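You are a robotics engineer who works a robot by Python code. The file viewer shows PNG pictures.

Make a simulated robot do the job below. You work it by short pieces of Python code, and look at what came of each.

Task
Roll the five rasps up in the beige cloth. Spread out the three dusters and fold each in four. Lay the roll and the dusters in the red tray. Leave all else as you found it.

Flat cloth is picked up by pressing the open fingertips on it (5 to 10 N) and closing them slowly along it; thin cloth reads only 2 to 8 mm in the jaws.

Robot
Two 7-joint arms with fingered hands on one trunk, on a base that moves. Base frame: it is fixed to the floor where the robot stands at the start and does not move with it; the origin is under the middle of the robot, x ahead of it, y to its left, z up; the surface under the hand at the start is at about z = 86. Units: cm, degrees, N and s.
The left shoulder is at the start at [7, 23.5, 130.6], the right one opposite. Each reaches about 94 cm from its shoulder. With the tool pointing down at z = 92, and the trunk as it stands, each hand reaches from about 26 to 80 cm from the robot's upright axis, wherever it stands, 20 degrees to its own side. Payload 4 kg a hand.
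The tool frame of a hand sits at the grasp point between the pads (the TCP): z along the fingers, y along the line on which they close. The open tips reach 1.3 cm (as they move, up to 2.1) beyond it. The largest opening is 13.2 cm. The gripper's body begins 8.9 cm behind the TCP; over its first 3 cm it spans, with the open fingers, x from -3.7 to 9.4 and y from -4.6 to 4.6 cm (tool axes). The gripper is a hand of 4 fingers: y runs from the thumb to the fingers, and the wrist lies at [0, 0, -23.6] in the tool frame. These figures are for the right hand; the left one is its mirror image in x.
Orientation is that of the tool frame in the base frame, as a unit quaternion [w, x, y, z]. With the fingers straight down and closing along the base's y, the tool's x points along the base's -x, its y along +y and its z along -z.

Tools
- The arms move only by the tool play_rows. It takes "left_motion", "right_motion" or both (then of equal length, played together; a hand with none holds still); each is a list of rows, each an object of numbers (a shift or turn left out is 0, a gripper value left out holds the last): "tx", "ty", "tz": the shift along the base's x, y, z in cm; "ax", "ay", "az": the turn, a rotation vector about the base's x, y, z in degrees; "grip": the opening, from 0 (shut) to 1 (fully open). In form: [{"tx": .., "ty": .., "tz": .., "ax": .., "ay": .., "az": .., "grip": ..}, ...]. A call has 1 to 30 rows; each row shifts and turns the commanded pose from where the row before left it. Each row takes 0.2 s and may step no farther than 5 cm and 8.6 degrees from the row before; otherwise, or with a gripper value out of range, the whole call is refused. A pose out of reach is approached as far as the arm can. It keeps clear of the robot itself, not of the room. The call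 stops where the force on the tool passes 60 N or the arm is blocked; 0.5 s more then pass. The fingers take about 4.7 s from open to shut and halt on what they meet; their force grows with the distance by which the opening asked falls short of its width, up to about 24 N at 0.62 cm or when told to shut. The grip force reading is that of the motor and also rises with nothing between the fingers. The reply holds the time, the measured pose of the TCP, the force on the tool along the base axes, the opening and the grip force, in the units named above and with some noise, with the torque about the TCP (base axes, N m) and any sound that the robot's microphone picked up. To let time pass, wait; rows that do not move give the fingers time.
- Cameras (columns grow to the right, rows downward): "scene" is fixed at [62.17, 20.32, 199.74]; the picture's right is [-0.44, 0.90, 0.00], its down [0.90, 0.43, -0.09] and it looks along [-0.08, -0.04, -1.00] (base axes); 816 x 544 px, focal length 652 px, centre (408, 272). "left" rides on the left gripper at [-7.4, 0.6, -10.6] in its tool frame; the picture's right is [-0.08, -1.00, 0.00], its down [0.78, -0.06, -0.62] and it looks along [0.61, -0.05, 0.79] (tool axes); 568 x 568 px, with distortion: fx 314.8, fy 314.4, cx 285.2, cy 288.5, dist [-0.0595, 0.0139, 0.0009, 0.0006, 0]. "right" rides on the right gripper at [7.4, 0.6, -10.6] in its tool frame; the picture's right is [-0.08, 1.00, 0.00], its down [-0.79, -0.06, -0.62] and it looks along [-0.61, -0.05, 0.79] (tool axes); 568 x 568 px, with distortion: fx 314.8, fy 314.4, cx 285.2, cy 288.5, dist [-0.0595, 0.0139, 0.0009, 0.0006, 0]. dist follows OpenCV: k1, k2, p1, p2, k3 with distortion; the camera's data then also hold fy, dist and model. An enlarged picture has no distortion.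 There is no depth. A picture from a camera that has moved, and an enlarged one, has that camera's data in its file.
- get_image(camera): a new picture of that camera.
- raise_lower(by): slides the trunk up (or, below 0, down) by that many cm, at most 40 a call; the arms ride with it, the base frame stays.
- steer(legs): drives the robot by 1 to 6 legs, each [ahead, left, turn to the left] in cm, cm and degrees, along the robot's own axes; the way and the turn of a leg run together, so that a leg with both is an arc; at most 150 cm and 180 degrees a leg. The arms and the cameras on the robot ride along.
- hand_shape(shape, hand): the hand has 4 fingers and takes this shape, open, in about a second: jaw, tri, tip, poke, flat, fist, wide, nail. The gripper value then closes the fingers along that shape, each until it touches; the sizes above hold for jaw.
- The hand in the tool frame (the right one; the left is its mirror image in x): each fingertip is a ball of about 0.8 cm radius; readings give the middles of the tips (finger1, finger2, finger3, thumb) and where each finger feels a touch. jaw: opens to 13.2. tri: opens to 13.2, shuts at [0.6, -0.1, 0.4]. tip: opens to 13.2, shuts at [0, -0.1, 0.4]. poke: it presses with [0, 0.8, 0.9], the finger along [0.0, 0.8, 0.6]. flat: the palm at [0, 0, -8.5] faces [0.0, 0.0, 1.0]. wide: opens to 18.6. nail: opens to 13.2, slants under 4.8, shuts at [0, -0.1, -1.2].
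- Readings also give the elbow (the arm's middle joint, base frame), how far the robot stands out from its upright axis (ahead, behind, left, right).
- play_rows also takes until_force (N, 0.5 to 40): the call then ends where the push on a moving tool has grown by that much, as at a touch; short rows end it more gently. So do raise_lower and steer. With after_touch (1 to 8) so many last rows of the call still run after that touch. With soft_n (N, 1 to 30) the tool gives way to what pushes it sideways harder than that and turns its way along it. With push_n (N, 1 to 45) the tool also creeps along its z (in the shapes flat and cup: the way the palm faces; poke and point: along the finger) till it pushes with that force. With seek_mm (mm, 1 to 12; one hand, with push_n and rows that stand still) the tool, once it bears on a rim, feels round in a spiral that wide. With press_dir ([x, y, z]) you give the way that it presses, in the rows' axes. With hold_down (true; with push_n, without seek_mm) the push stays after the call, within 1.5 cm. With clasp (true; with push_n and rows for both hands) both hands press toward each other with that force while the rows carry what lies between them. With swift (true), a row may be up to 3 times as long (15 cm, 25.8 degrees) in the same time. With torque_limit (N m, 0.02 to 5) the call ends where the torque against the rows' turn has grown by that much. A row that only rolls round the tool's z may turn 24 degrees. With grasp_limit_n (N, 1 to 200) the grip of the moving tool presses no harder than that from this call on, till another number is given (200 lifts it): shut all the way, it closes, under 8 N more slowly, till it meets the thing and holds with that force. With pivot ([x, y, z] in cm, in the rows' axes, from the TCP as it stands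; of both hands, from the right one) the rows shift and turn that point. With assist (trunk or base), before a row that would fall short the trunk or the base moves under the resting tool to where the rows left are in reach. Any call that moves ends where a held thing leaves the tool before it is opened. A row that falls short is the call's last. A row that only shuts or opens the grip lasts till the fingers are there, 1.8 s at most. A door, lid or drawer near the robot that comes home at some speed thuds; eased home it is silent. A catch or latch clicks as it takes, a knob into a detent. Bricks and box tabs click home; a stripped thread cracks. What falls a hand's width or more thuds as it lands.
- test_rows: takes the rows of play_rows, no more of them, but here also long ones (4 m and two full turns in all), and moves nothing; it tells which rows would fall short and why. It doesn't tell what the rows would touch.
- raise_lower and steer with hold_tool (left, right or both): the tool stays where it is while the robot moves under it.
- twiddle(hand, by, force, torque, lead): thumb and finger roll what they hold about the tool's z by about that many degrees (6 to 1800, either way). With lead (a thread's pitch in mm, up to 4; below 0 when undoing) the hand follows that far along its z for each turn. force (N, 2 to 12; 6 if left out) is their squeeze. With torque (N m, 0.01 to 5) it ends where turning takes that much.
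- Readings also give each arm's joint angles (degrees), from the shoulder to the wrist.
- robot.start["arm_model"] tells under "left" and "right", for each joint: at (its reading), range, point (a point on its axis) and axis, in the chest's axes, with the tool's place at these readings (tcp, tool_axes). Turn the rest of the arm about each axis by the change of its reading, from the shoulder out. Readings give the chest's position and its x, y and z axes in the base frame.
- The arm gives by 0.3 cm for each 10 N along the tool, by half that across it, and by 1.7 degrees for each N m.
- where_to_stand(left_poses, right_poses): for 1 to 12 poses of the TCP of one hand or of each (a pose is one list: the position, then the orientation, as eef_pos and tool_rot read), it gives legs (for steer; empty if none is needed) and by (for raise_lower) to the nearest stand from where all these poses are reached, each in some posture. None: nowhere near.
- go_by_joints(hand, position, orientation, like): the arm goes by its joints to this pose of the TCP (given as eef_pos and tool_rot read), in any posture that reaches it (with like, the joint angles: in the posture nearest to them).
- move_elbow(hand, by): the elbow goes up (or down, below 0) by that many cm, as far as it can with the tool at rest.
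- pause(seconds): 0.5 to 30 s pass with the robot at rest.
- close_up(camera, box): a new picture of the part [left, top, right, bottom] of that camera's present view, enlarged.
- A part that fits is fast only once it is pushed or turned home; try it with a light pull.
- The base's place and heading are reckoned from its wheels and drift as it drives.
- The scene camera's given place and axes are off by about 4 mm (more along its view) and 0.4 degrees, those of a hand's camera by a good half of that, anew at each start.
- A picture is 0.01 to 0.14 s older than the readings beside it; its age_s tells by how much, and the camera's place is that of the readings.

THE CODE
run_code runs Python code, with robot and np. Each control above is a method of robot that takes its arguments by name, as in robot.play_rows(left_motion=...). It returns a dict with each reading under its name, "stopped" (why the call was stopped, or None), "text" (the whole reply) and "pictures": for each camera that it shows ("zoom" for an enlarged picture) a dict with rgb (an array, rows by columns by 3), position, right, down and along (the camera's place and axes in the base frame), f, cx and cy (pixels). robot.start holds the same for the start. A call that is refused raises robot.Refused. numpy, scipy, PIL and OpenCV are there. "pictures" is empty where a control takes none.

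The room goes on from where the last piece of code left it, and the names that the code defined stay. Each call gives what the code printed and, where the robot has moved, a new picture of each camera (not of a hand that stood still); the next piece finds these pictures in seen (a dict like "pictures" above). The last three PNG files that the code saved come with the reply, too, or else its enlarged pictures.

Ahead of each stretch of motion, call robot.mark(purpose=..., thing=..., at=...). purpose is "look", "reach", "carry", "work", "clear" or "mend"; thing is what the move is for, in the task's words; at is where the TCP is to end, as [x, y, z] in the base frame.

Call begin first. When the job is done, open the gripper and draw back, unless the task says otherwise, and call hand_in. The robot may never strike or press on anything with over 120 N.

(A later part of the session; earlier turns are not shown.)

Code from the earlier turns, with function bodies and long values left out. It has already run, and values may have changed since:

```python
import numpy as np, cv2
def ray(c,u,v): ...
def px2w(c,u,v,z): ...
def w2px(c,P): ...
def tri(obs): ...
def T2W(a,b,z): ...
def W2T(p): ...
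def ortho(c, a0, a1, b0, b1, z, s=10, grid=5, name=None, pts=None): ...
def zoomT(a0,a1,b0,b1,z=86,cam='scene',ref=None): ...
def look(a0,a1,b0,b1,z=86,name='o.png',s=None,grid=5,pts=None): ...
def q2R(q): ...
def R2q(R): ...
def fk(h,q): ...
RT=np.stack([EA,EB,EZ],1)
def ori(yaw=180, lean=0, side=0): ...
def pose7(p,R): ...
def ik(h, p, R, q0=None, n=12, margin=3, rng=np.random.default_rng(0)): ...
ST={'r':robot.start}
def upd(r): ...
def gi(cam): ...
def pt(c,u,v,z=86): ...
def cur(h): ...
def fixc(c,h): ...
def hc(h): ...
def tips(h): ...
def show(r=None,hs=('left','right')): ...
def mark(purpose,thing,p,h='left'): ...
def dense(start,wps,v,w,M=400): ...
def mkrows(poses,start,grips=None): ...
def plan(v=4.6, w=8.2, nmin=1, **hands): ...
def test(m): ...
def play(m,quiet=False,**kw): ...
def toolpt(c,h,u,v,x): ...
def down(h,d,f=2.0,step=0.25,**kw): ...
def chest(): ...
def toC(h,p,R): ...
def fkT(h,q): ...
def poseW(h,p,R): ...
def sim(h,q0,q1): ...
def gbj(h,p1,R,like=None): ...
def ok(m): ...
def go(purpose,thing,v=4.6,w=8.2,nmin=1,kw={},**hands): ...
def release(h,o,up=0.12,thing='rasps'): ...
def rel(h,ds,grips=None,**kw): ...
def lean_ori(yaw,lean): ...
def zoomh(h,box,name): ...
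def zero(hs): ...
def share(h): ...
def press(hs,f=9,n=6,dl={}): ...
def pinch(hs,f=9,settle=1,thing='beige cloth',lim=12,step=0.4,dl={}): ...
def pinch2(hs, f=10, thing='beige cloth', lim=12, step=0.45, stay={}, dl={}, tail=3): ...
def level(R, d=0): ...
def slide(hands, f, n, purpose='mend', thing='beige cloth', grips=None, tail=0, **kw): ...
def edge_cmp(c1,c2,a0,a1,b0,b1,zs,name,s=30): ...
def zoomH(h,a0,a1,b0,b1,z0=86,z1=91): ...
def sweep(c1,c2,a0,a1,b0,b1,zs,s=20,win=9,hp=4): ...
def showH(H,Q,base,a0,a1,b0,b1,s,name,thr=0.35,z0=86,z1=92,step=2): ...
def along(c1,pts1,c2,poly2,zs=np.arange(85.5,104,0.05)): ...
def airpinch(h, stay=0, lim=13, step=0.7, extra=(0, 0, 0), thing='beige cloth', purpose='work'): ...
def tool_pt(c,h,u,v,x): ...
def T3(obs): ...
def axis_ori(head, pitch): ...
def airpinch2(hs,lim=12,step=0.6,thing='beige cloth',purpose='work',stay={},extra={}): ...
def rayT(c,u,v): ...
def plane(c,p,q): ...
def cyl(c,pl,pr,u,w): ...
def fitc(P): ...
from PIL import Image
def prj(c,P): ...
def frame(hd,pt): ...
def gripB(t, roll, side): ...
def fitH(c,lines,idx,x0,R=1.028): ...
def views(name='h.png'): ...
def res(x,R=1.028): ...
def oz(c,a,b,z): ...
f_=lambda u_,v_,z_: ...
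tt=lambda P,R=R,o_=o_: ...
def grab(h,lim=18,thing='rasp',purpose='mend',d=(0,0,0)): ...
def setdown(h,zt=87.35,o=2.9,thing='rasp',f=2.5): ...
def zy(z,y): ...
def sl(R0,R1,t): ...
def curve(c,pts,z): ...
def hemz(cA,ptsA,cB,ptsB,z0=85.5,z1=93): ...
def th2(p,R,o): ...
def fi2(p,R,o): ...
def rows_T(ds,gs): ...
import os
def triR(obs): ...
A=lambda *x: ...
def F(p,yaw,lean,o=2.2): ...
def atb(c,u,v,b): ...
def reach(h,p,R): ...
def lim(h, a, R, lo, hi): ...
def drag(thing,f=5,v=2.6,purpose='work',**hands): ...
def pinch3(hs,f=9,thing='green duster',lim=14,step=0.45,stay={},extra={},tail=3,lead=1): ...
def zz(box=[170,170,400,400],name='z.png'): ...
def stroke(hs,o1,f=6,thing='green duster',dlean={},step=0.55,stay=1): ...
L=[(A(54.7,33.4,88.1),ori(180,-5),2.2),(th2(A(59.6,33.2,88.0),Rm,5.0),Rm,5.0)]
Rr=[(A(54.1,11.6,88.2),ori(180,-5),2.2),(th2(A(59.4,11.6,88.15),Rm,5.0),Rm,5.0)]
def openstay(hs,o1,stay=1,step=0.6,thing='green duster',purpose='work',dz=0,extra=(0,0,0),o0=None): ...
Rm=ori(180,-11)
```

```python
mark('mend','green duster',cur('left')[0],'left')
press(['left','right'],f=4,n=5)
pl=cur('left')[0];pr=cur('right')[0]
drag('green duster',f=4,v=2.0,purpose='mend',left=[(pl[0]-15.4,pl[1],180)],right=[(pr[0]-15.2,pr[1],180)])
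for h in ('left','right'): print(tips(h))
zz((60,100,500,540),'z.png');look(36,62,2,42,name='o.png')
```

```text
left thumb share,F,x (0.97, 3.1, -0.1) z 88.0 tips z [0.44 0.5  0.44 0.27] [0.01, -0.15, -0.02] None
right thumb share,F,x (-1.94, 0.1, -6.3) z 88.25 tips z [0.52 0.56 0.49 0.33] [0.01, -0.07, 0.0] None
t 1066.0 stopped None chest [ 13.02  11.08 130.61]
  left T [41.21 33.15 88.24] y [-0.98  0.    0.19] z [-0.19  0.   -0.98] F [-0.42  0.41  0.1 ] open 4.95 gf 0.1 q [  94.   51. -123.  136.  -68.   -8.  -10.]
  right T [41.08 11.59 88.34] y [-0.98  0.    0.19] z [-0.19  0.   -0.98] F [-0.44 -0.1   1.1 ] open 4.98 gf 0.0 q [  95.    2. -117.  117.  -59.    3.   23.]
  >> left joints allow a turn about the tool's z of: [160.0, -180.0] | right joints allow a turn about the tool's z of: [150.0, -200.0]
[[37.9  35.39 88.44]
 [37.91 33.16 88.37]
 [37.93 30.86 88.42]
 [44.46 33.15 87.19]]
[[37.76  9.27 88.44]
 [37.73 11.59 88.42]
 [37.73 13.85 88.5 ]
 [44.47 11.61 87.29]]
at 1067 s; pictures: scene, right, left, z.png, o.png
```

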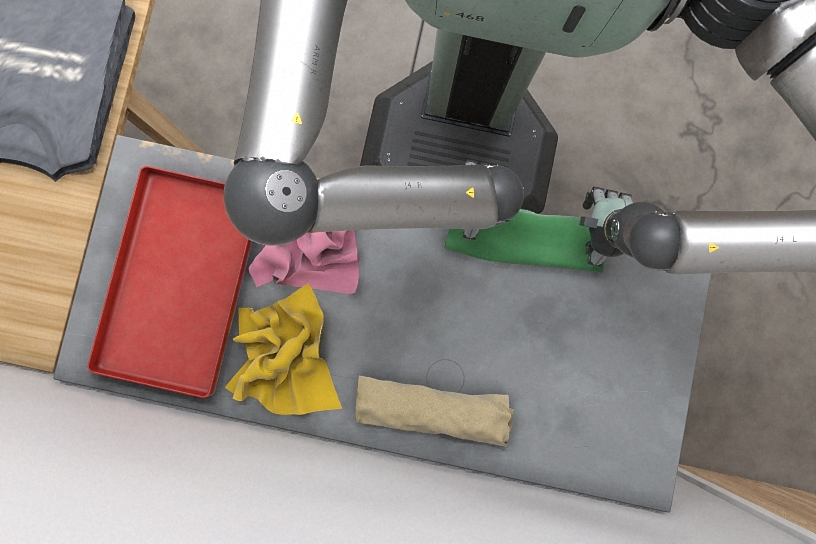

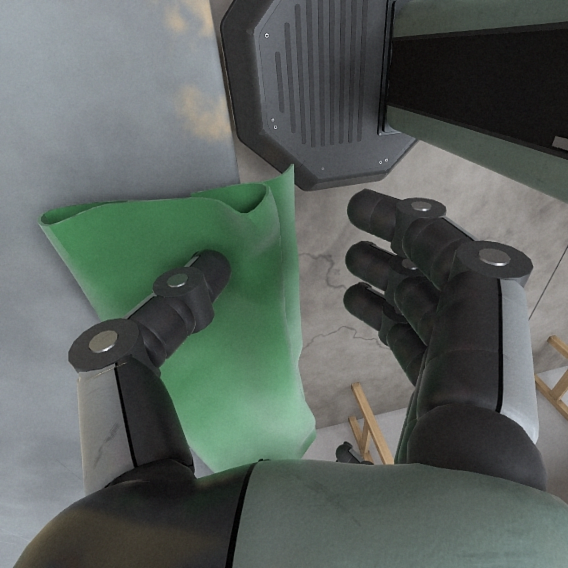

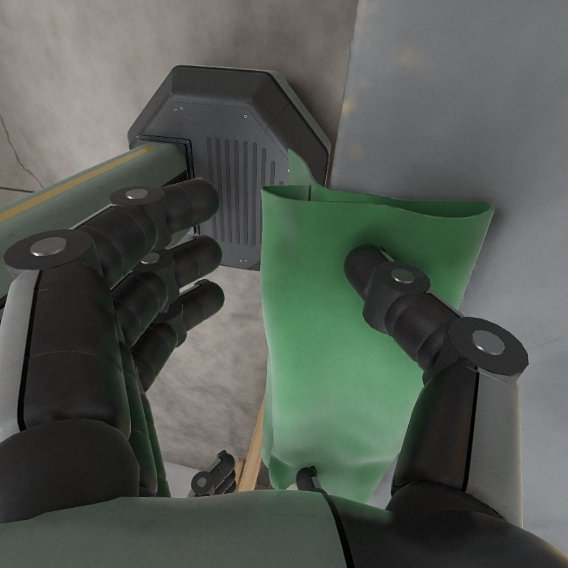

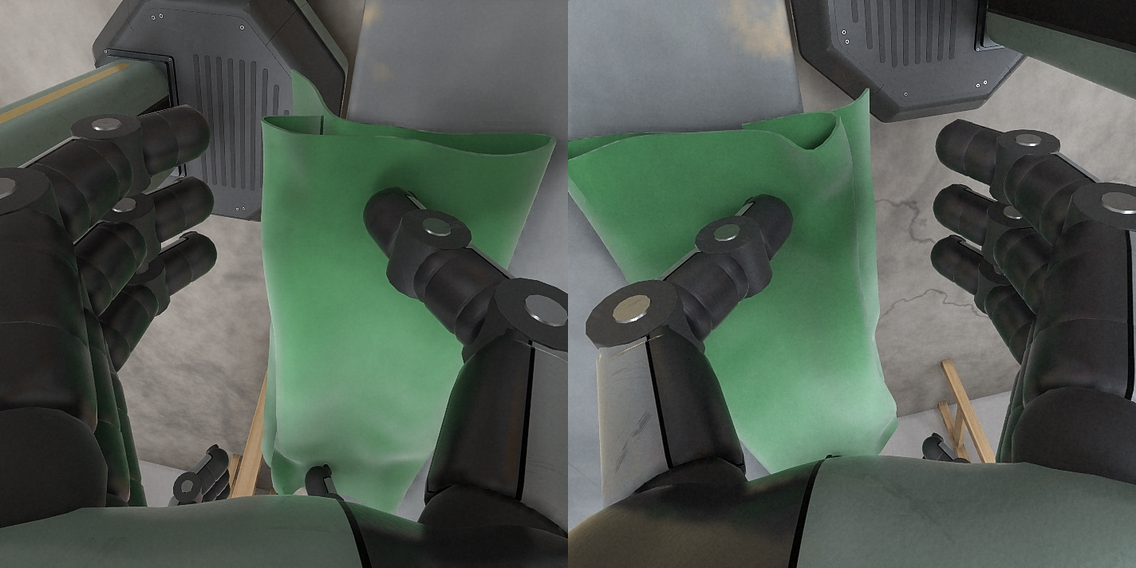

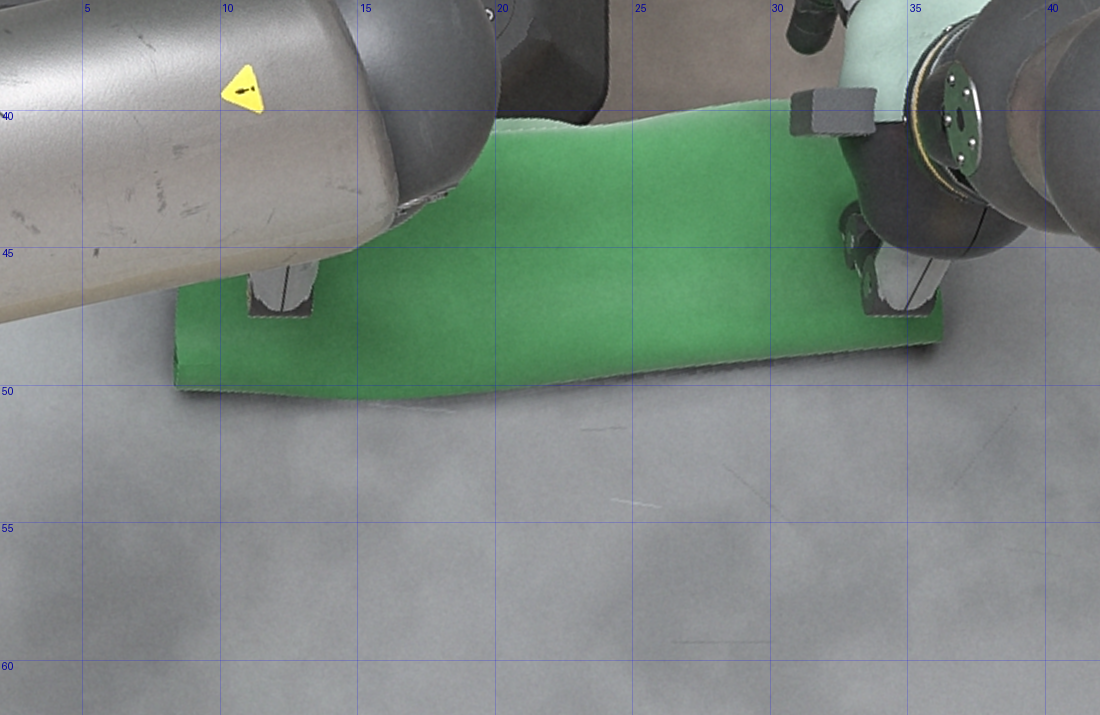

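```python
mark('mend','green duster',cur('left')[0],'left')
press(['left'],f=6,n=4)
mark('mend','green duster',cur('right')[0]+A(4.2,0,0),'right')
rel('right',[(0.5,0,0.7),(1.6,0,0.4),(1.6,0,-0.3),(0.6,0,-0.9)])
press(['right'],f=7,n=6)
mark('mend','green duster',cur('left')[0]+A(2.6,0,0),'left')
print(tips('left'),tips('right'))
```

```text
left thumb share,F,x (1.12, 5.5, -0.3) z 88.08 tips z [0.44 0.5  0.44 0.26] [0.06, -0.26, 0.0] None
t 1069.0 stopped None chest [ 12.99  11.04 130.62]
  right T [45.41 11.58 88.31] y [-0.98 -0.    0.19] z [-0.19  0.   -0.98] F [-0.75 -0.13  1.4 ] open 4.98 gf 0.0 q [  96.    3. -117.  111.  -60.    7.   16.]
  >> left_still pressing with: 6 | right joints allow a turn about the tool's z of: [160.0, -200.0]
right thumb share,F,x (1.13, 4.9, -1.6) z 88.15 tips z [0.52 0.56 0.49 0.29] [0.13, -0.34, 0.01] None
[[37.84 35.35 88.26]
 [37.84 33.12 88.19]
 [37.86 30.82 88.24]
 [44.54 33.04 87.03]] [[42.03  9.27 88.24]
 [42.   11.59 88.21]
 [42.   13.85 88.29]
 [48.68 11.54 87.23]]
at 1071 s; pictures: scene, right
```

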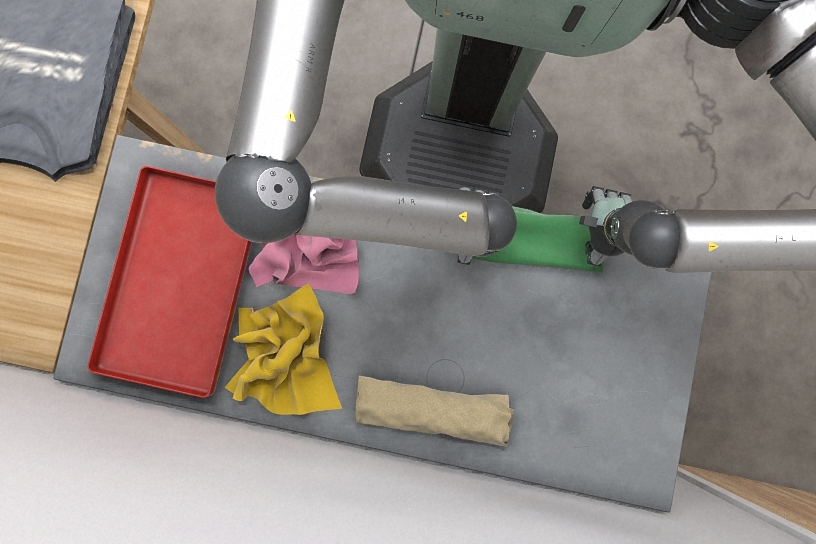

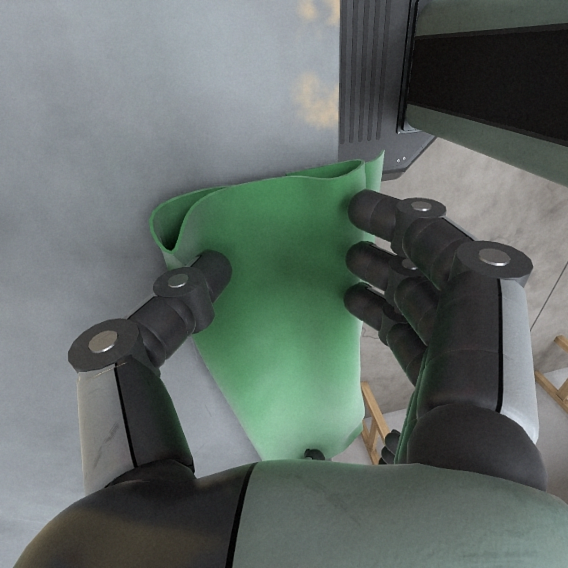

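```python
rel('left',[(0.3,0,0.7),(1.3,0,0.2),(0.7,0,-0.7)])
press(['left','right'],f=7,n=5)
pl=cur('left')[0];pr=cur('right')[0];tl=tips('left')[3];tr=tips('right')[3];print(tl,tr)
drag('green duster',f=7,v=1.0,purpose='mend',left=[(pl[0]-(tl[0]-43.3),pl[1],180)],right=[(pr[0]-(tr[0]-43.3),pr[1],180)])
for h in ('left','right'): print(tips(h))
zz((60,60,500,500),'z.png');look(36,62,2,42,name='o.png')
```

```text
t 1071.9 stopped None chest [ 13.01  11.06 130.61]
  left T [43.43 33.12 88.13] y [-0.98  0.01  0.19] z [-0.19  0.   -0.98] F [-0.8  -0.32  1.2 ] open 5.02 gf 0.1 q [  94.   50. -122.  132.  -68.   -6.  -12.]
  >> right_still pressing with: 7 | left joints allow a turn about the tool's z of: [160.0, -180.0]
left thumb share,F,x (1.07, 7.9, -0.1) z 88.06 tips z [0.44 0.5  0.44 0.26] [0.06, -0.32, -0.01] None
right thumb share,F,x (1.14, 6.7, -0.5) z 88.15 tips z [0.52 0.56 0.49 0.26] [0.1, -0.41, 0.01] None
[46.76 33.07 87.18] [48.61 11.62 87.27]
t 1075.6 stopped None chest [ 12.97  11.05 130.62]
  left T [40.09 33.12 88.05] y [-0.98  0.    0.19] z [-0.19  0.01 -0.98] F [0.46 0.2  4.8 ] open 4.93 gf 0.0 q [  93.   51. -123.  138.  -69.  -10.   -8.]
  right T [40.06 11.58 88.19] y [-0.98  0.    0.19] z [-0.19  0.   -0.98] F [-0.32 -0.03  1.6 ] open 4.96 gf 0.1 q [  94.    2. -116.  118.  -60.    2.   24.]
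  >> left joints allow a turn about the tool's z of: [160.0, -180.0] | right joints allow a turn about the tool's z of: [150.0, -200.0]
[[36.78 35.35 88.24]
 [36.79 33.13 88.17]
 [36.8  30.82 88.21]
 [43.28 33.11 87.04]]
[[36.74  9.26 88.3 ]
 [36.71 11.58 88.28]
 [36.71 13.84 88.35]
 [43.31 11.61 87.29]]
at 1077 s; pictures: scene, right, left, z.png, o.png
```

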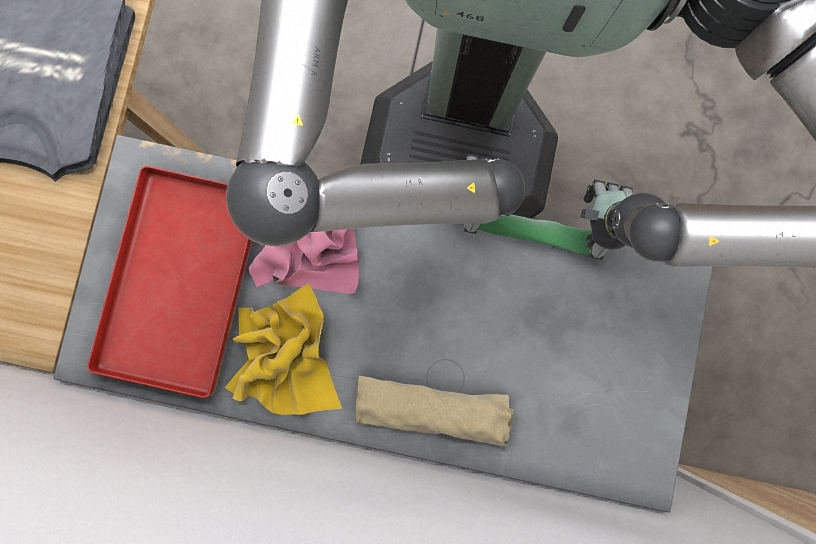

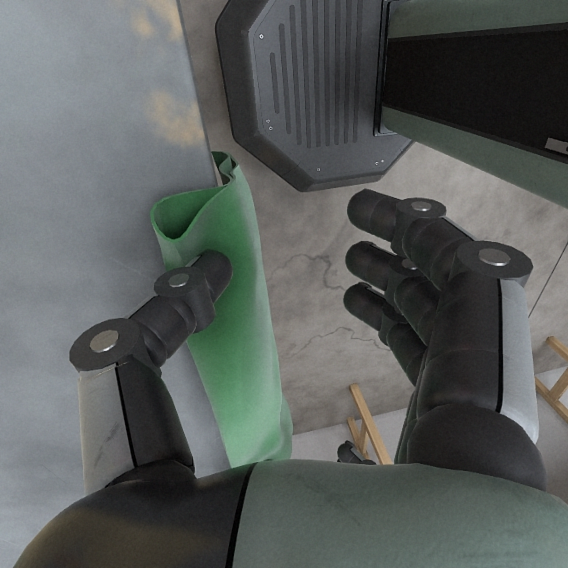

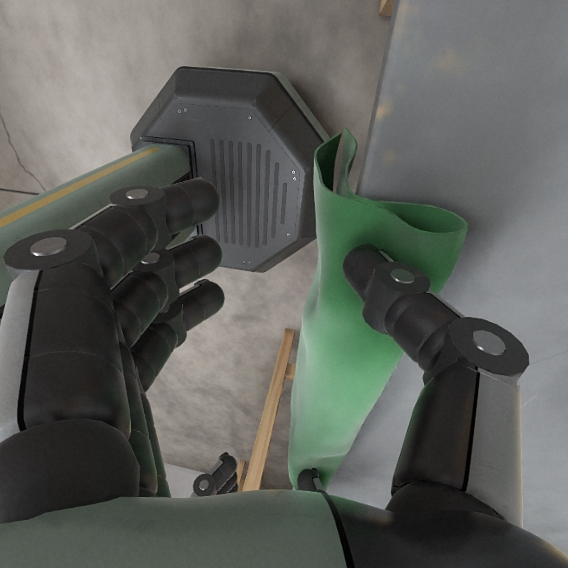

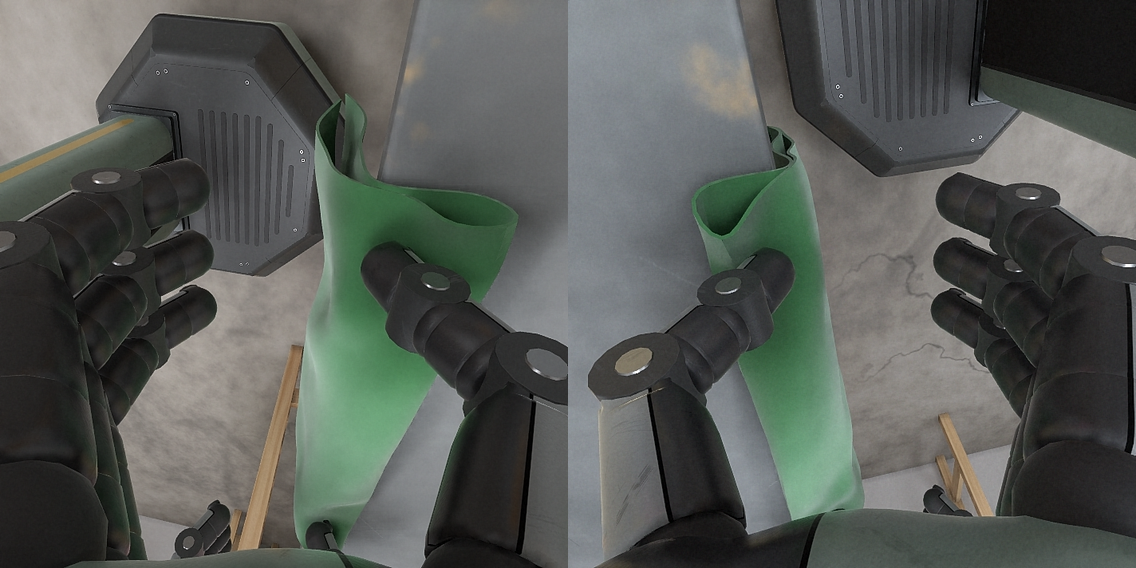

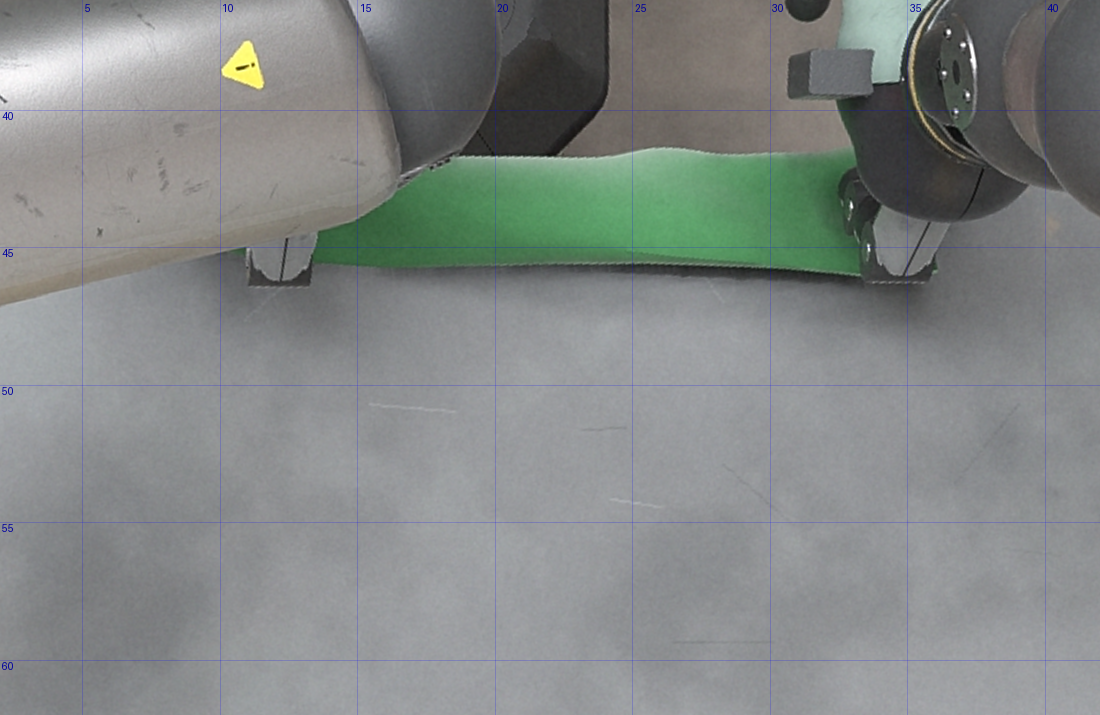

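```python
lz=zoomh('left',(280,110,400,230),'z1.png');rz=zoomh('right',(160,120,280,240),'z2.png')
Image.fromarray(np.hstack([lz['rgb'],rz['rgb']])).resize((1600,800),Image.LANCZOS).save('z.png');os.remove('z1.png');os.remove('z2.png')
lz2=zoomh('left',(250,400,370,520),'z1.png');rz2=zoomh('right',(210,370,330,490),'z2.png')
Image.fromarray(np.hstack([lz2['rgb'],rz2['rgb']])).save('y.png');os.remove('z1.png');os.remove('z2.png')
```

```text
at 1078 s; pictures: z.png, y.png
```

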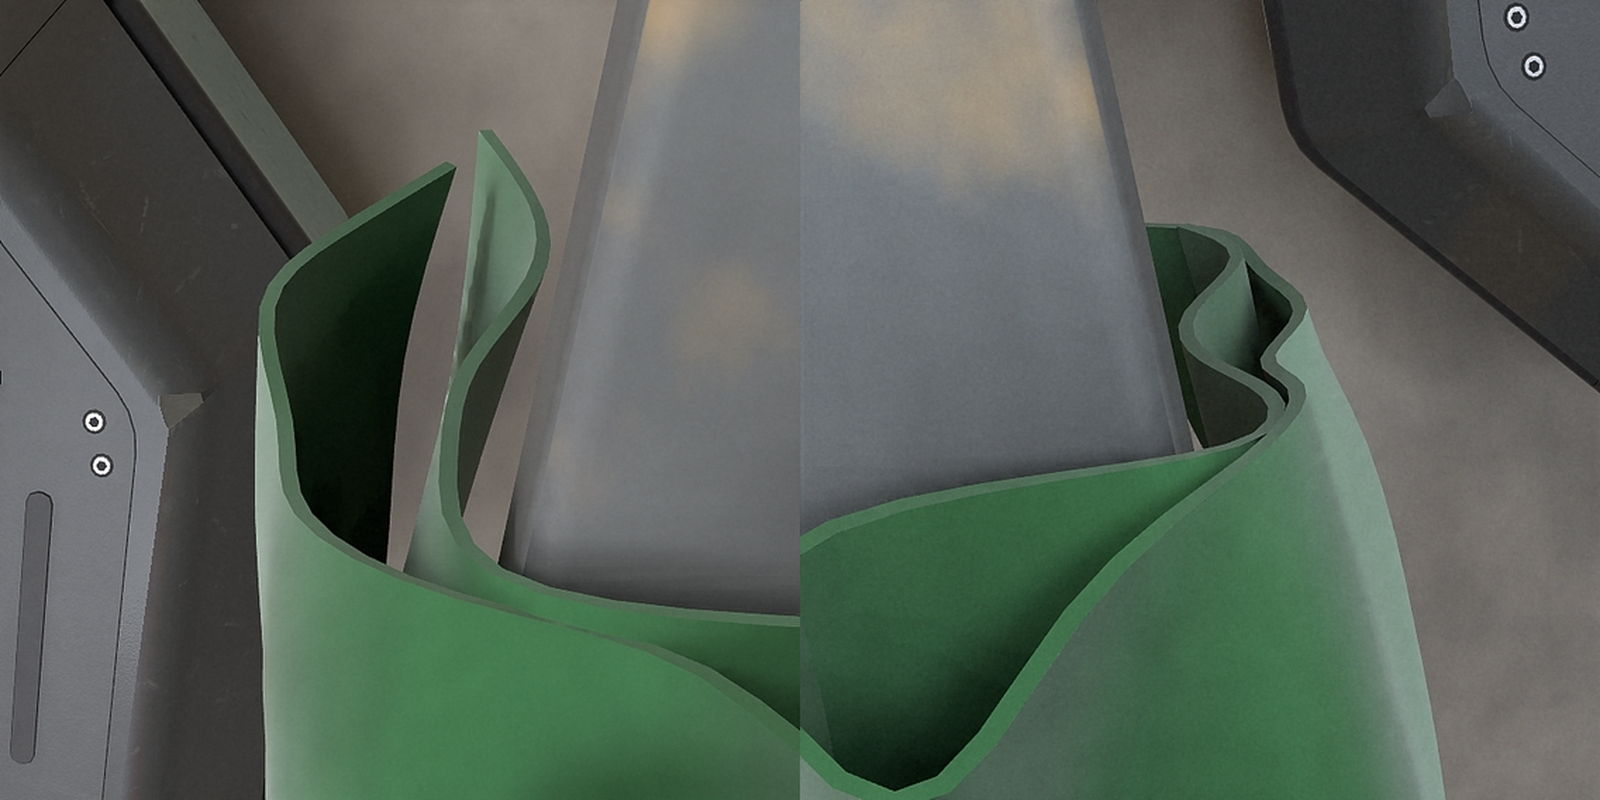

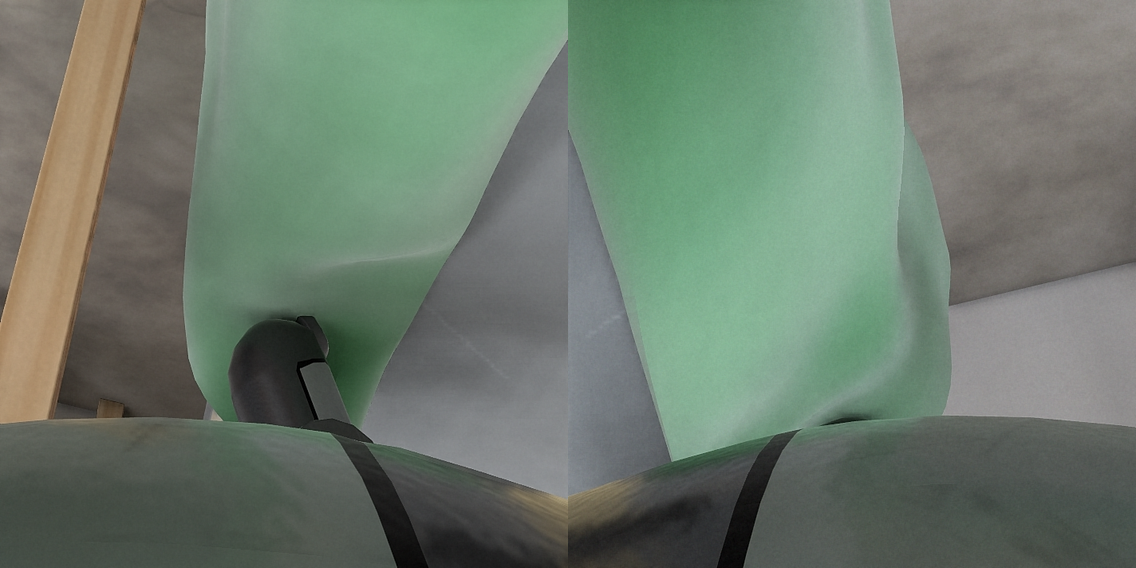

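```python
mark('mend','green duster',cur('left')[0],'left')
press(['left','right'],f=10,n=4)
pl=cur('left')[0];pr=cur('right')[0]
drag('green duster',f=10,v=0.8,purpose='mend',left=[(pl[0]+4,pl[1],180)],right=[(pr[0]+4,pr[1],180)])
for h in ('left','right'): print(tips(h))
zz((60,60,500,500),'z.png');look(36,62,2,42,name='o.png')
```

```text
left thumb share,F,x (1.13, 9.9, -0.2) z 88.09 tips z [0.44 0.5  0.44 0.39] [0.14, -0.42, 0.07] None
right thumb share,F,x (0.99, 10.5, 0.1) z 88.14 tips z [0.52 0.56 0.49 0.41] [0.04, -0.5, -0.05] None
t 1081.4 stopped None chest [ 12.66  11.   130.61]
  left T [43.72 33.06 87.96] y [-0.98 -0.    0.18] z [-0.18  0.   -0.98] F [-4.54  0.38 15.5 ] open 5.02 gf 0.0 q [  93.   50. -121.  131.  -69.   -6.  -13.]
  right T [43.68 11.68 88.12] y [-0.98 -0.    0.18] z [-0.18  0.01 -0.98] F [-4.49 -0.25 15.5 ] open 4.98 gf 0.1 q [  95.    3. -116.  113.  -60.    4.   18.]
  >> left joints allow a turn about the tool's z of: [160.0, -180.0] | right joints allow a turn about the tool's z of: [160.0, -200.0]
[[40.39 35.28 88.13]
 [40.42 33.05 88.07]
 [40.45 30.75 88.12]
 [46.87 33.07 87.01]]
[[40.37  9.35 88.19]
 [40.33 11.67 88.17]
 [40.33 13.93 88.26]
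 [46.98 11.74 87.1 ]]
at 1083 s; pictures: scene, right, left, z.png, o.png
```

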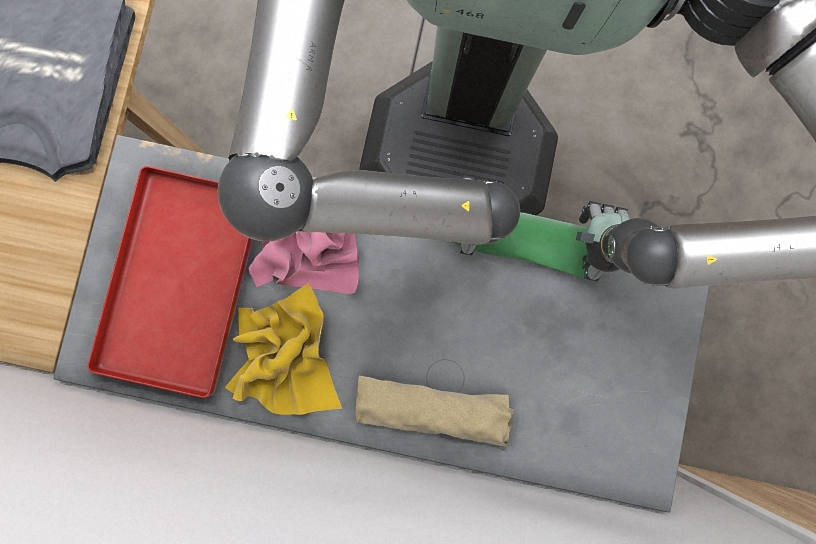

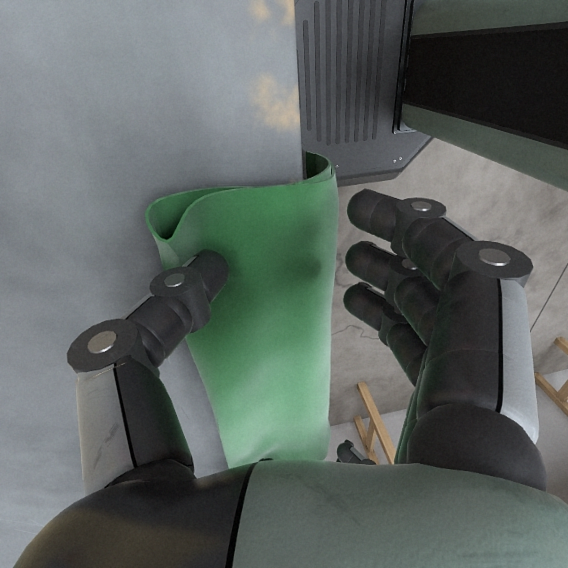

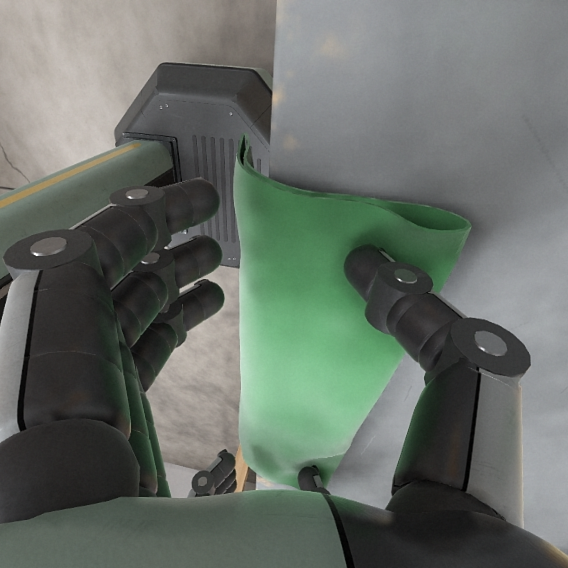

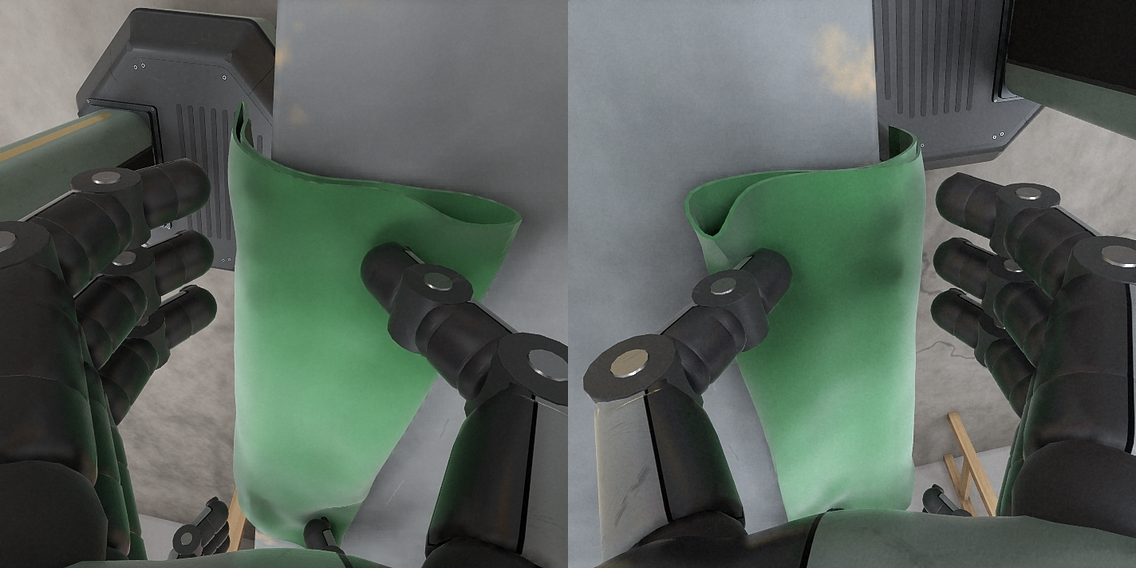

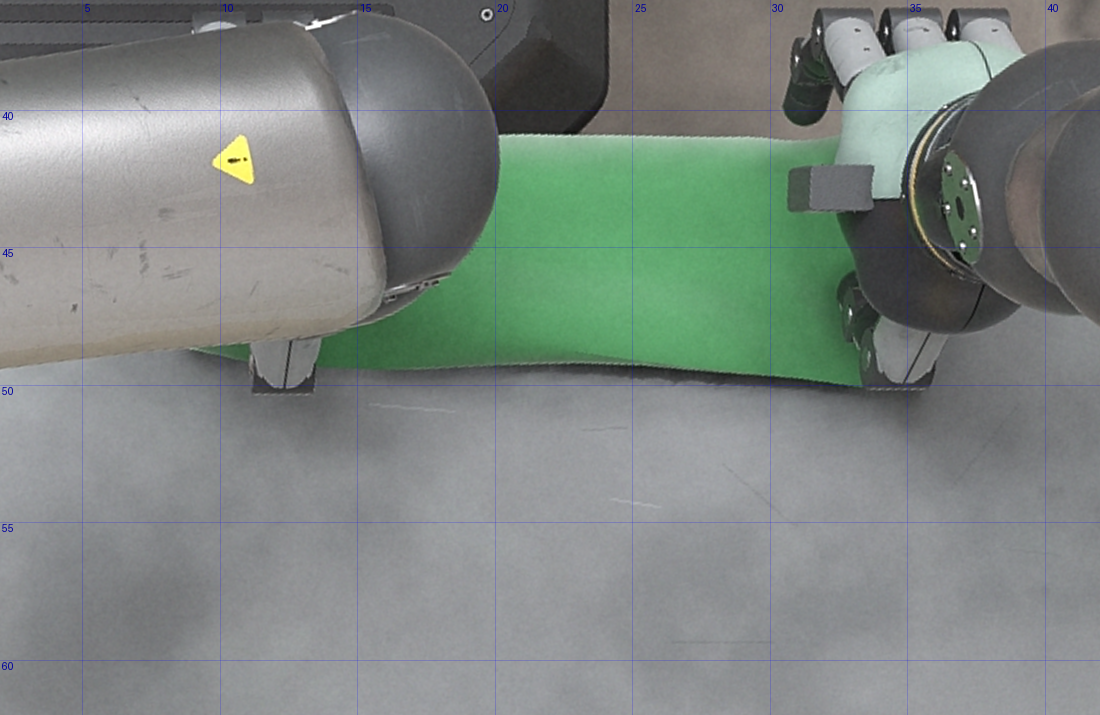

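```python
pl=cur('left')[0];pr=cur('right')[0]
drag('green duster',f=7,v=1.6,purpose='mend',left=[(pl[0]+9,pl[1]+0.1,180)],right=[(pr[0]+9.5,pr[1]-0.1,180)])
for h in ('left','right'): print(tips(h))
zz((60,60,500,500),'z.png');look(40,66,2,42,name='o.png')
```

```text
t 1084.8 stopped None chest [ 12.72  11.02 130.62]
  left T [52.81 33.19 87.91] y [-0.98 -0.    0.18] z [-0.18  0.   -0.98] F [-3.45  0.22 12.8 ] open 4.91 gf 0.2 q [  94.   45. -118.  114.  -70.    2.  -23.]
  right T [53.27 11.54 88.15] y [-0.98 -0.    0.18] z [-0.18  0.   -0.98] F [-3.9  -0.39 13.6 ] open 5.0 gf 0.1 q [  96.    3. -118.   97.  -61.   13.    3.]
  >> left joints allow a turn about the tool's z of: [150.0, -190.0] | right joints allow a turn about the tool's z of: [170.0, -190.0]
[[49.47 35.39 88.09]
 [49.5  33.16 88.02]
 [49.54 30.86 88.06]
 [55.96 33.21 86.96]]
[[49.96  9.21 88.23]
 [49.92 11.53 88.21]
 [49.91 13.79 88.29]
 [56.57 11.6  87.13]]
at 1085 s; pictures: scene, right, left, z.png, o.png
```

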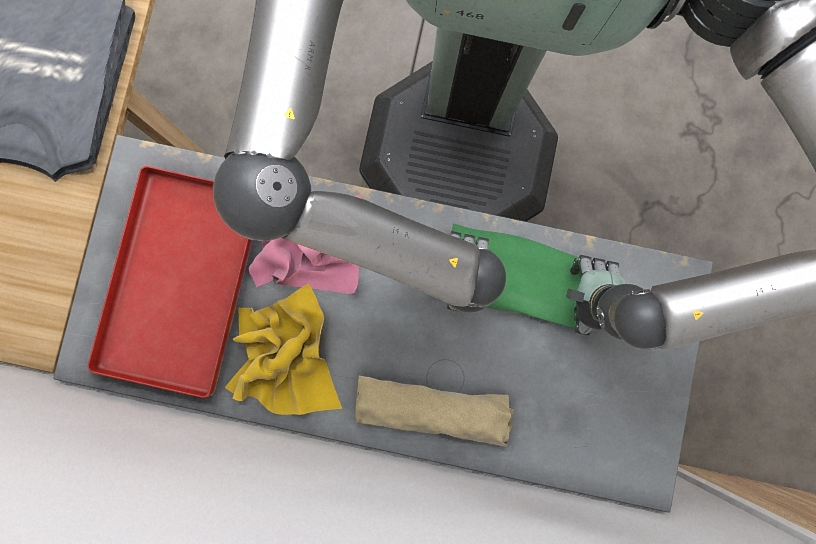

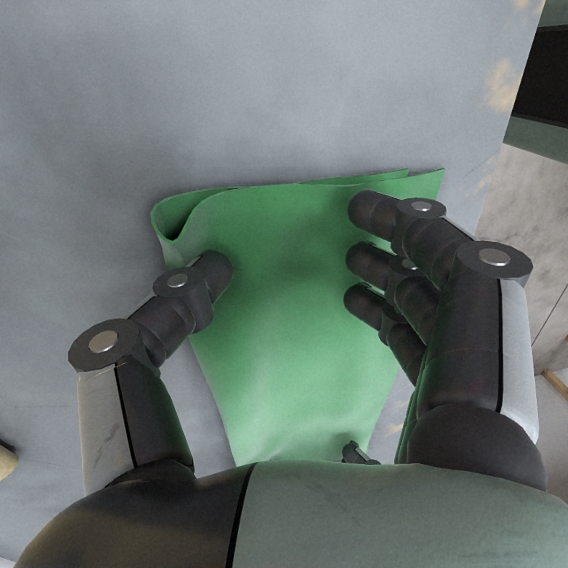

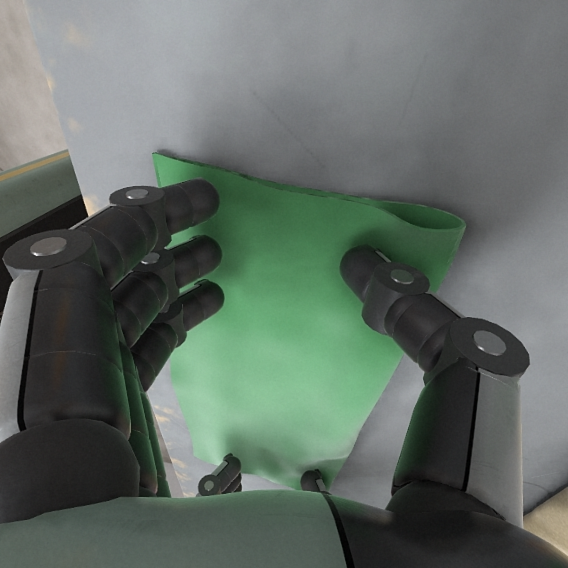

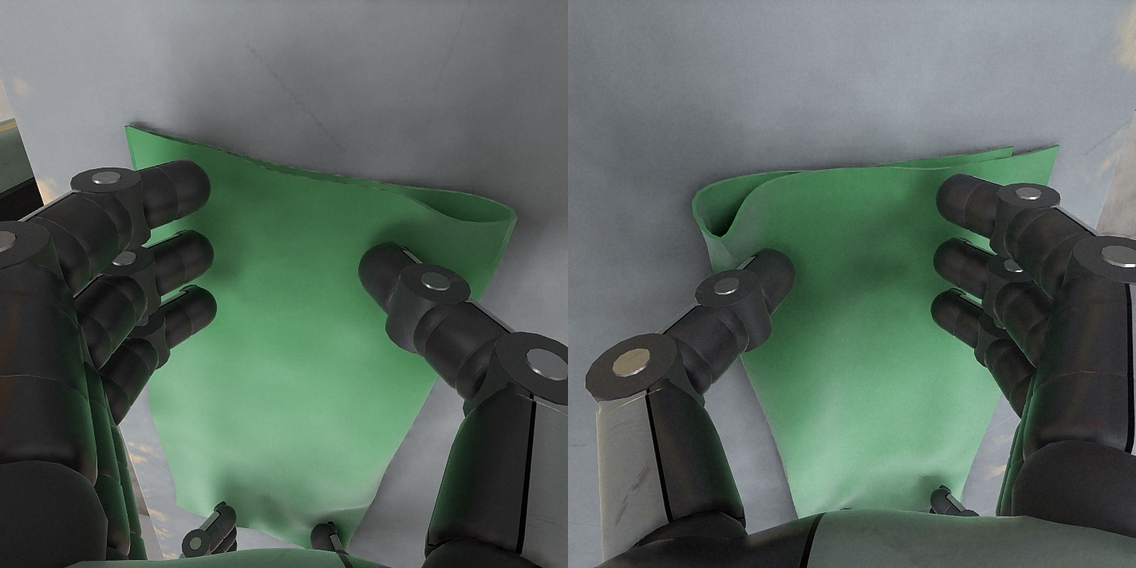

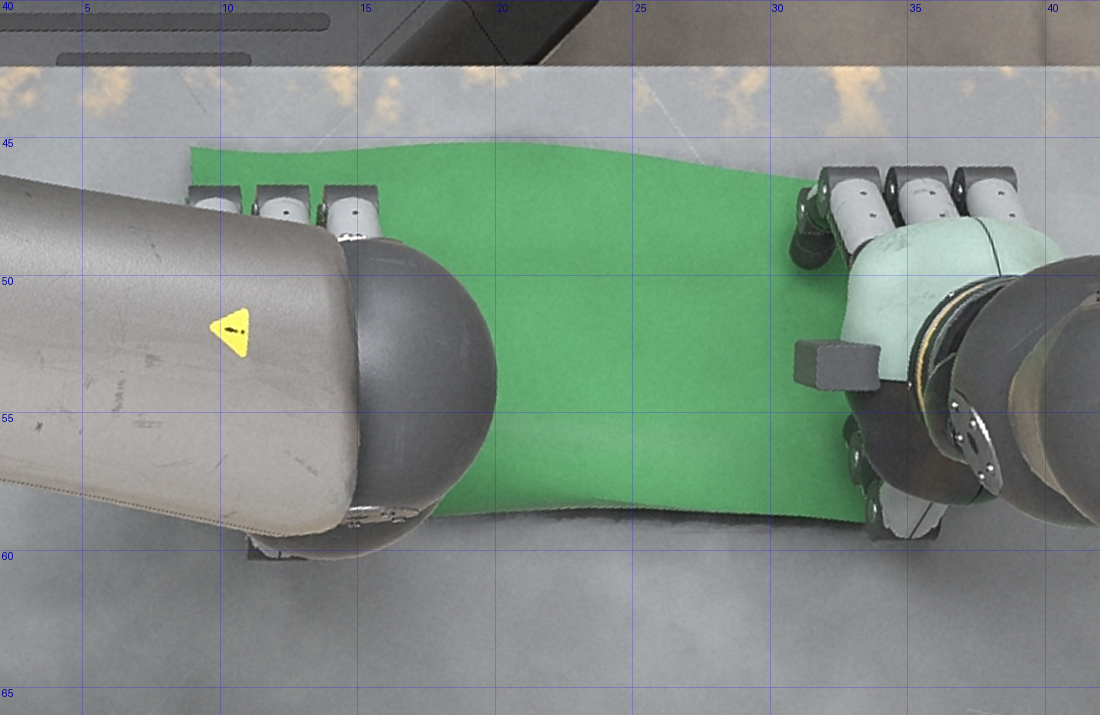

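```python
pl=cur('left')[0];pr=cur('right')[0]
R90=ori(90)
go('reach','green duster',left=[(pl+A(0,0,2.5),ori(178,-10),4.6),(A(52,27,93),ori(130,-3),4.6),(A(51.9,22.5,90.0),R90,4.6)],
   right=[(pr+A(0,-0.5,3),ori(180,-10),None),(A(54,2,96),ori(180,-3),None),(A(54,-6,98),ori(180),1.8)])
look(40,66,2,42,name='o.png');views()
```

```text
t 1088.8 stopped None chest [ 13.07  10.89 130.62]
  left T [52.01 22.4  89.6 ] y [0.   1.   0.01] z [-0.    0.01 -1.  ] F [-0.46 -0.2   0.2 ] open 4.64 gf 0.1 q [  98.   29. -119.  124.  -65.   -8.  -89.]
  right T [54.21 -6.1  97.45] y [-1.    0.    0.01] z [-0.01  0.   -1.  ] F [ 0.24 -0.26  1.2 ] open 1.73 gf 0.1 q [ 113.   34. -120.  126.  -65.    6.   -1.]
  >> left joints allow a turn about the tool's z of: [90.0, -260.0] | right joints allow a turn about the tool's z of: [170.0, -170.0]
at 1089 s; pictures: scene, right, left, o.png, h.png
```

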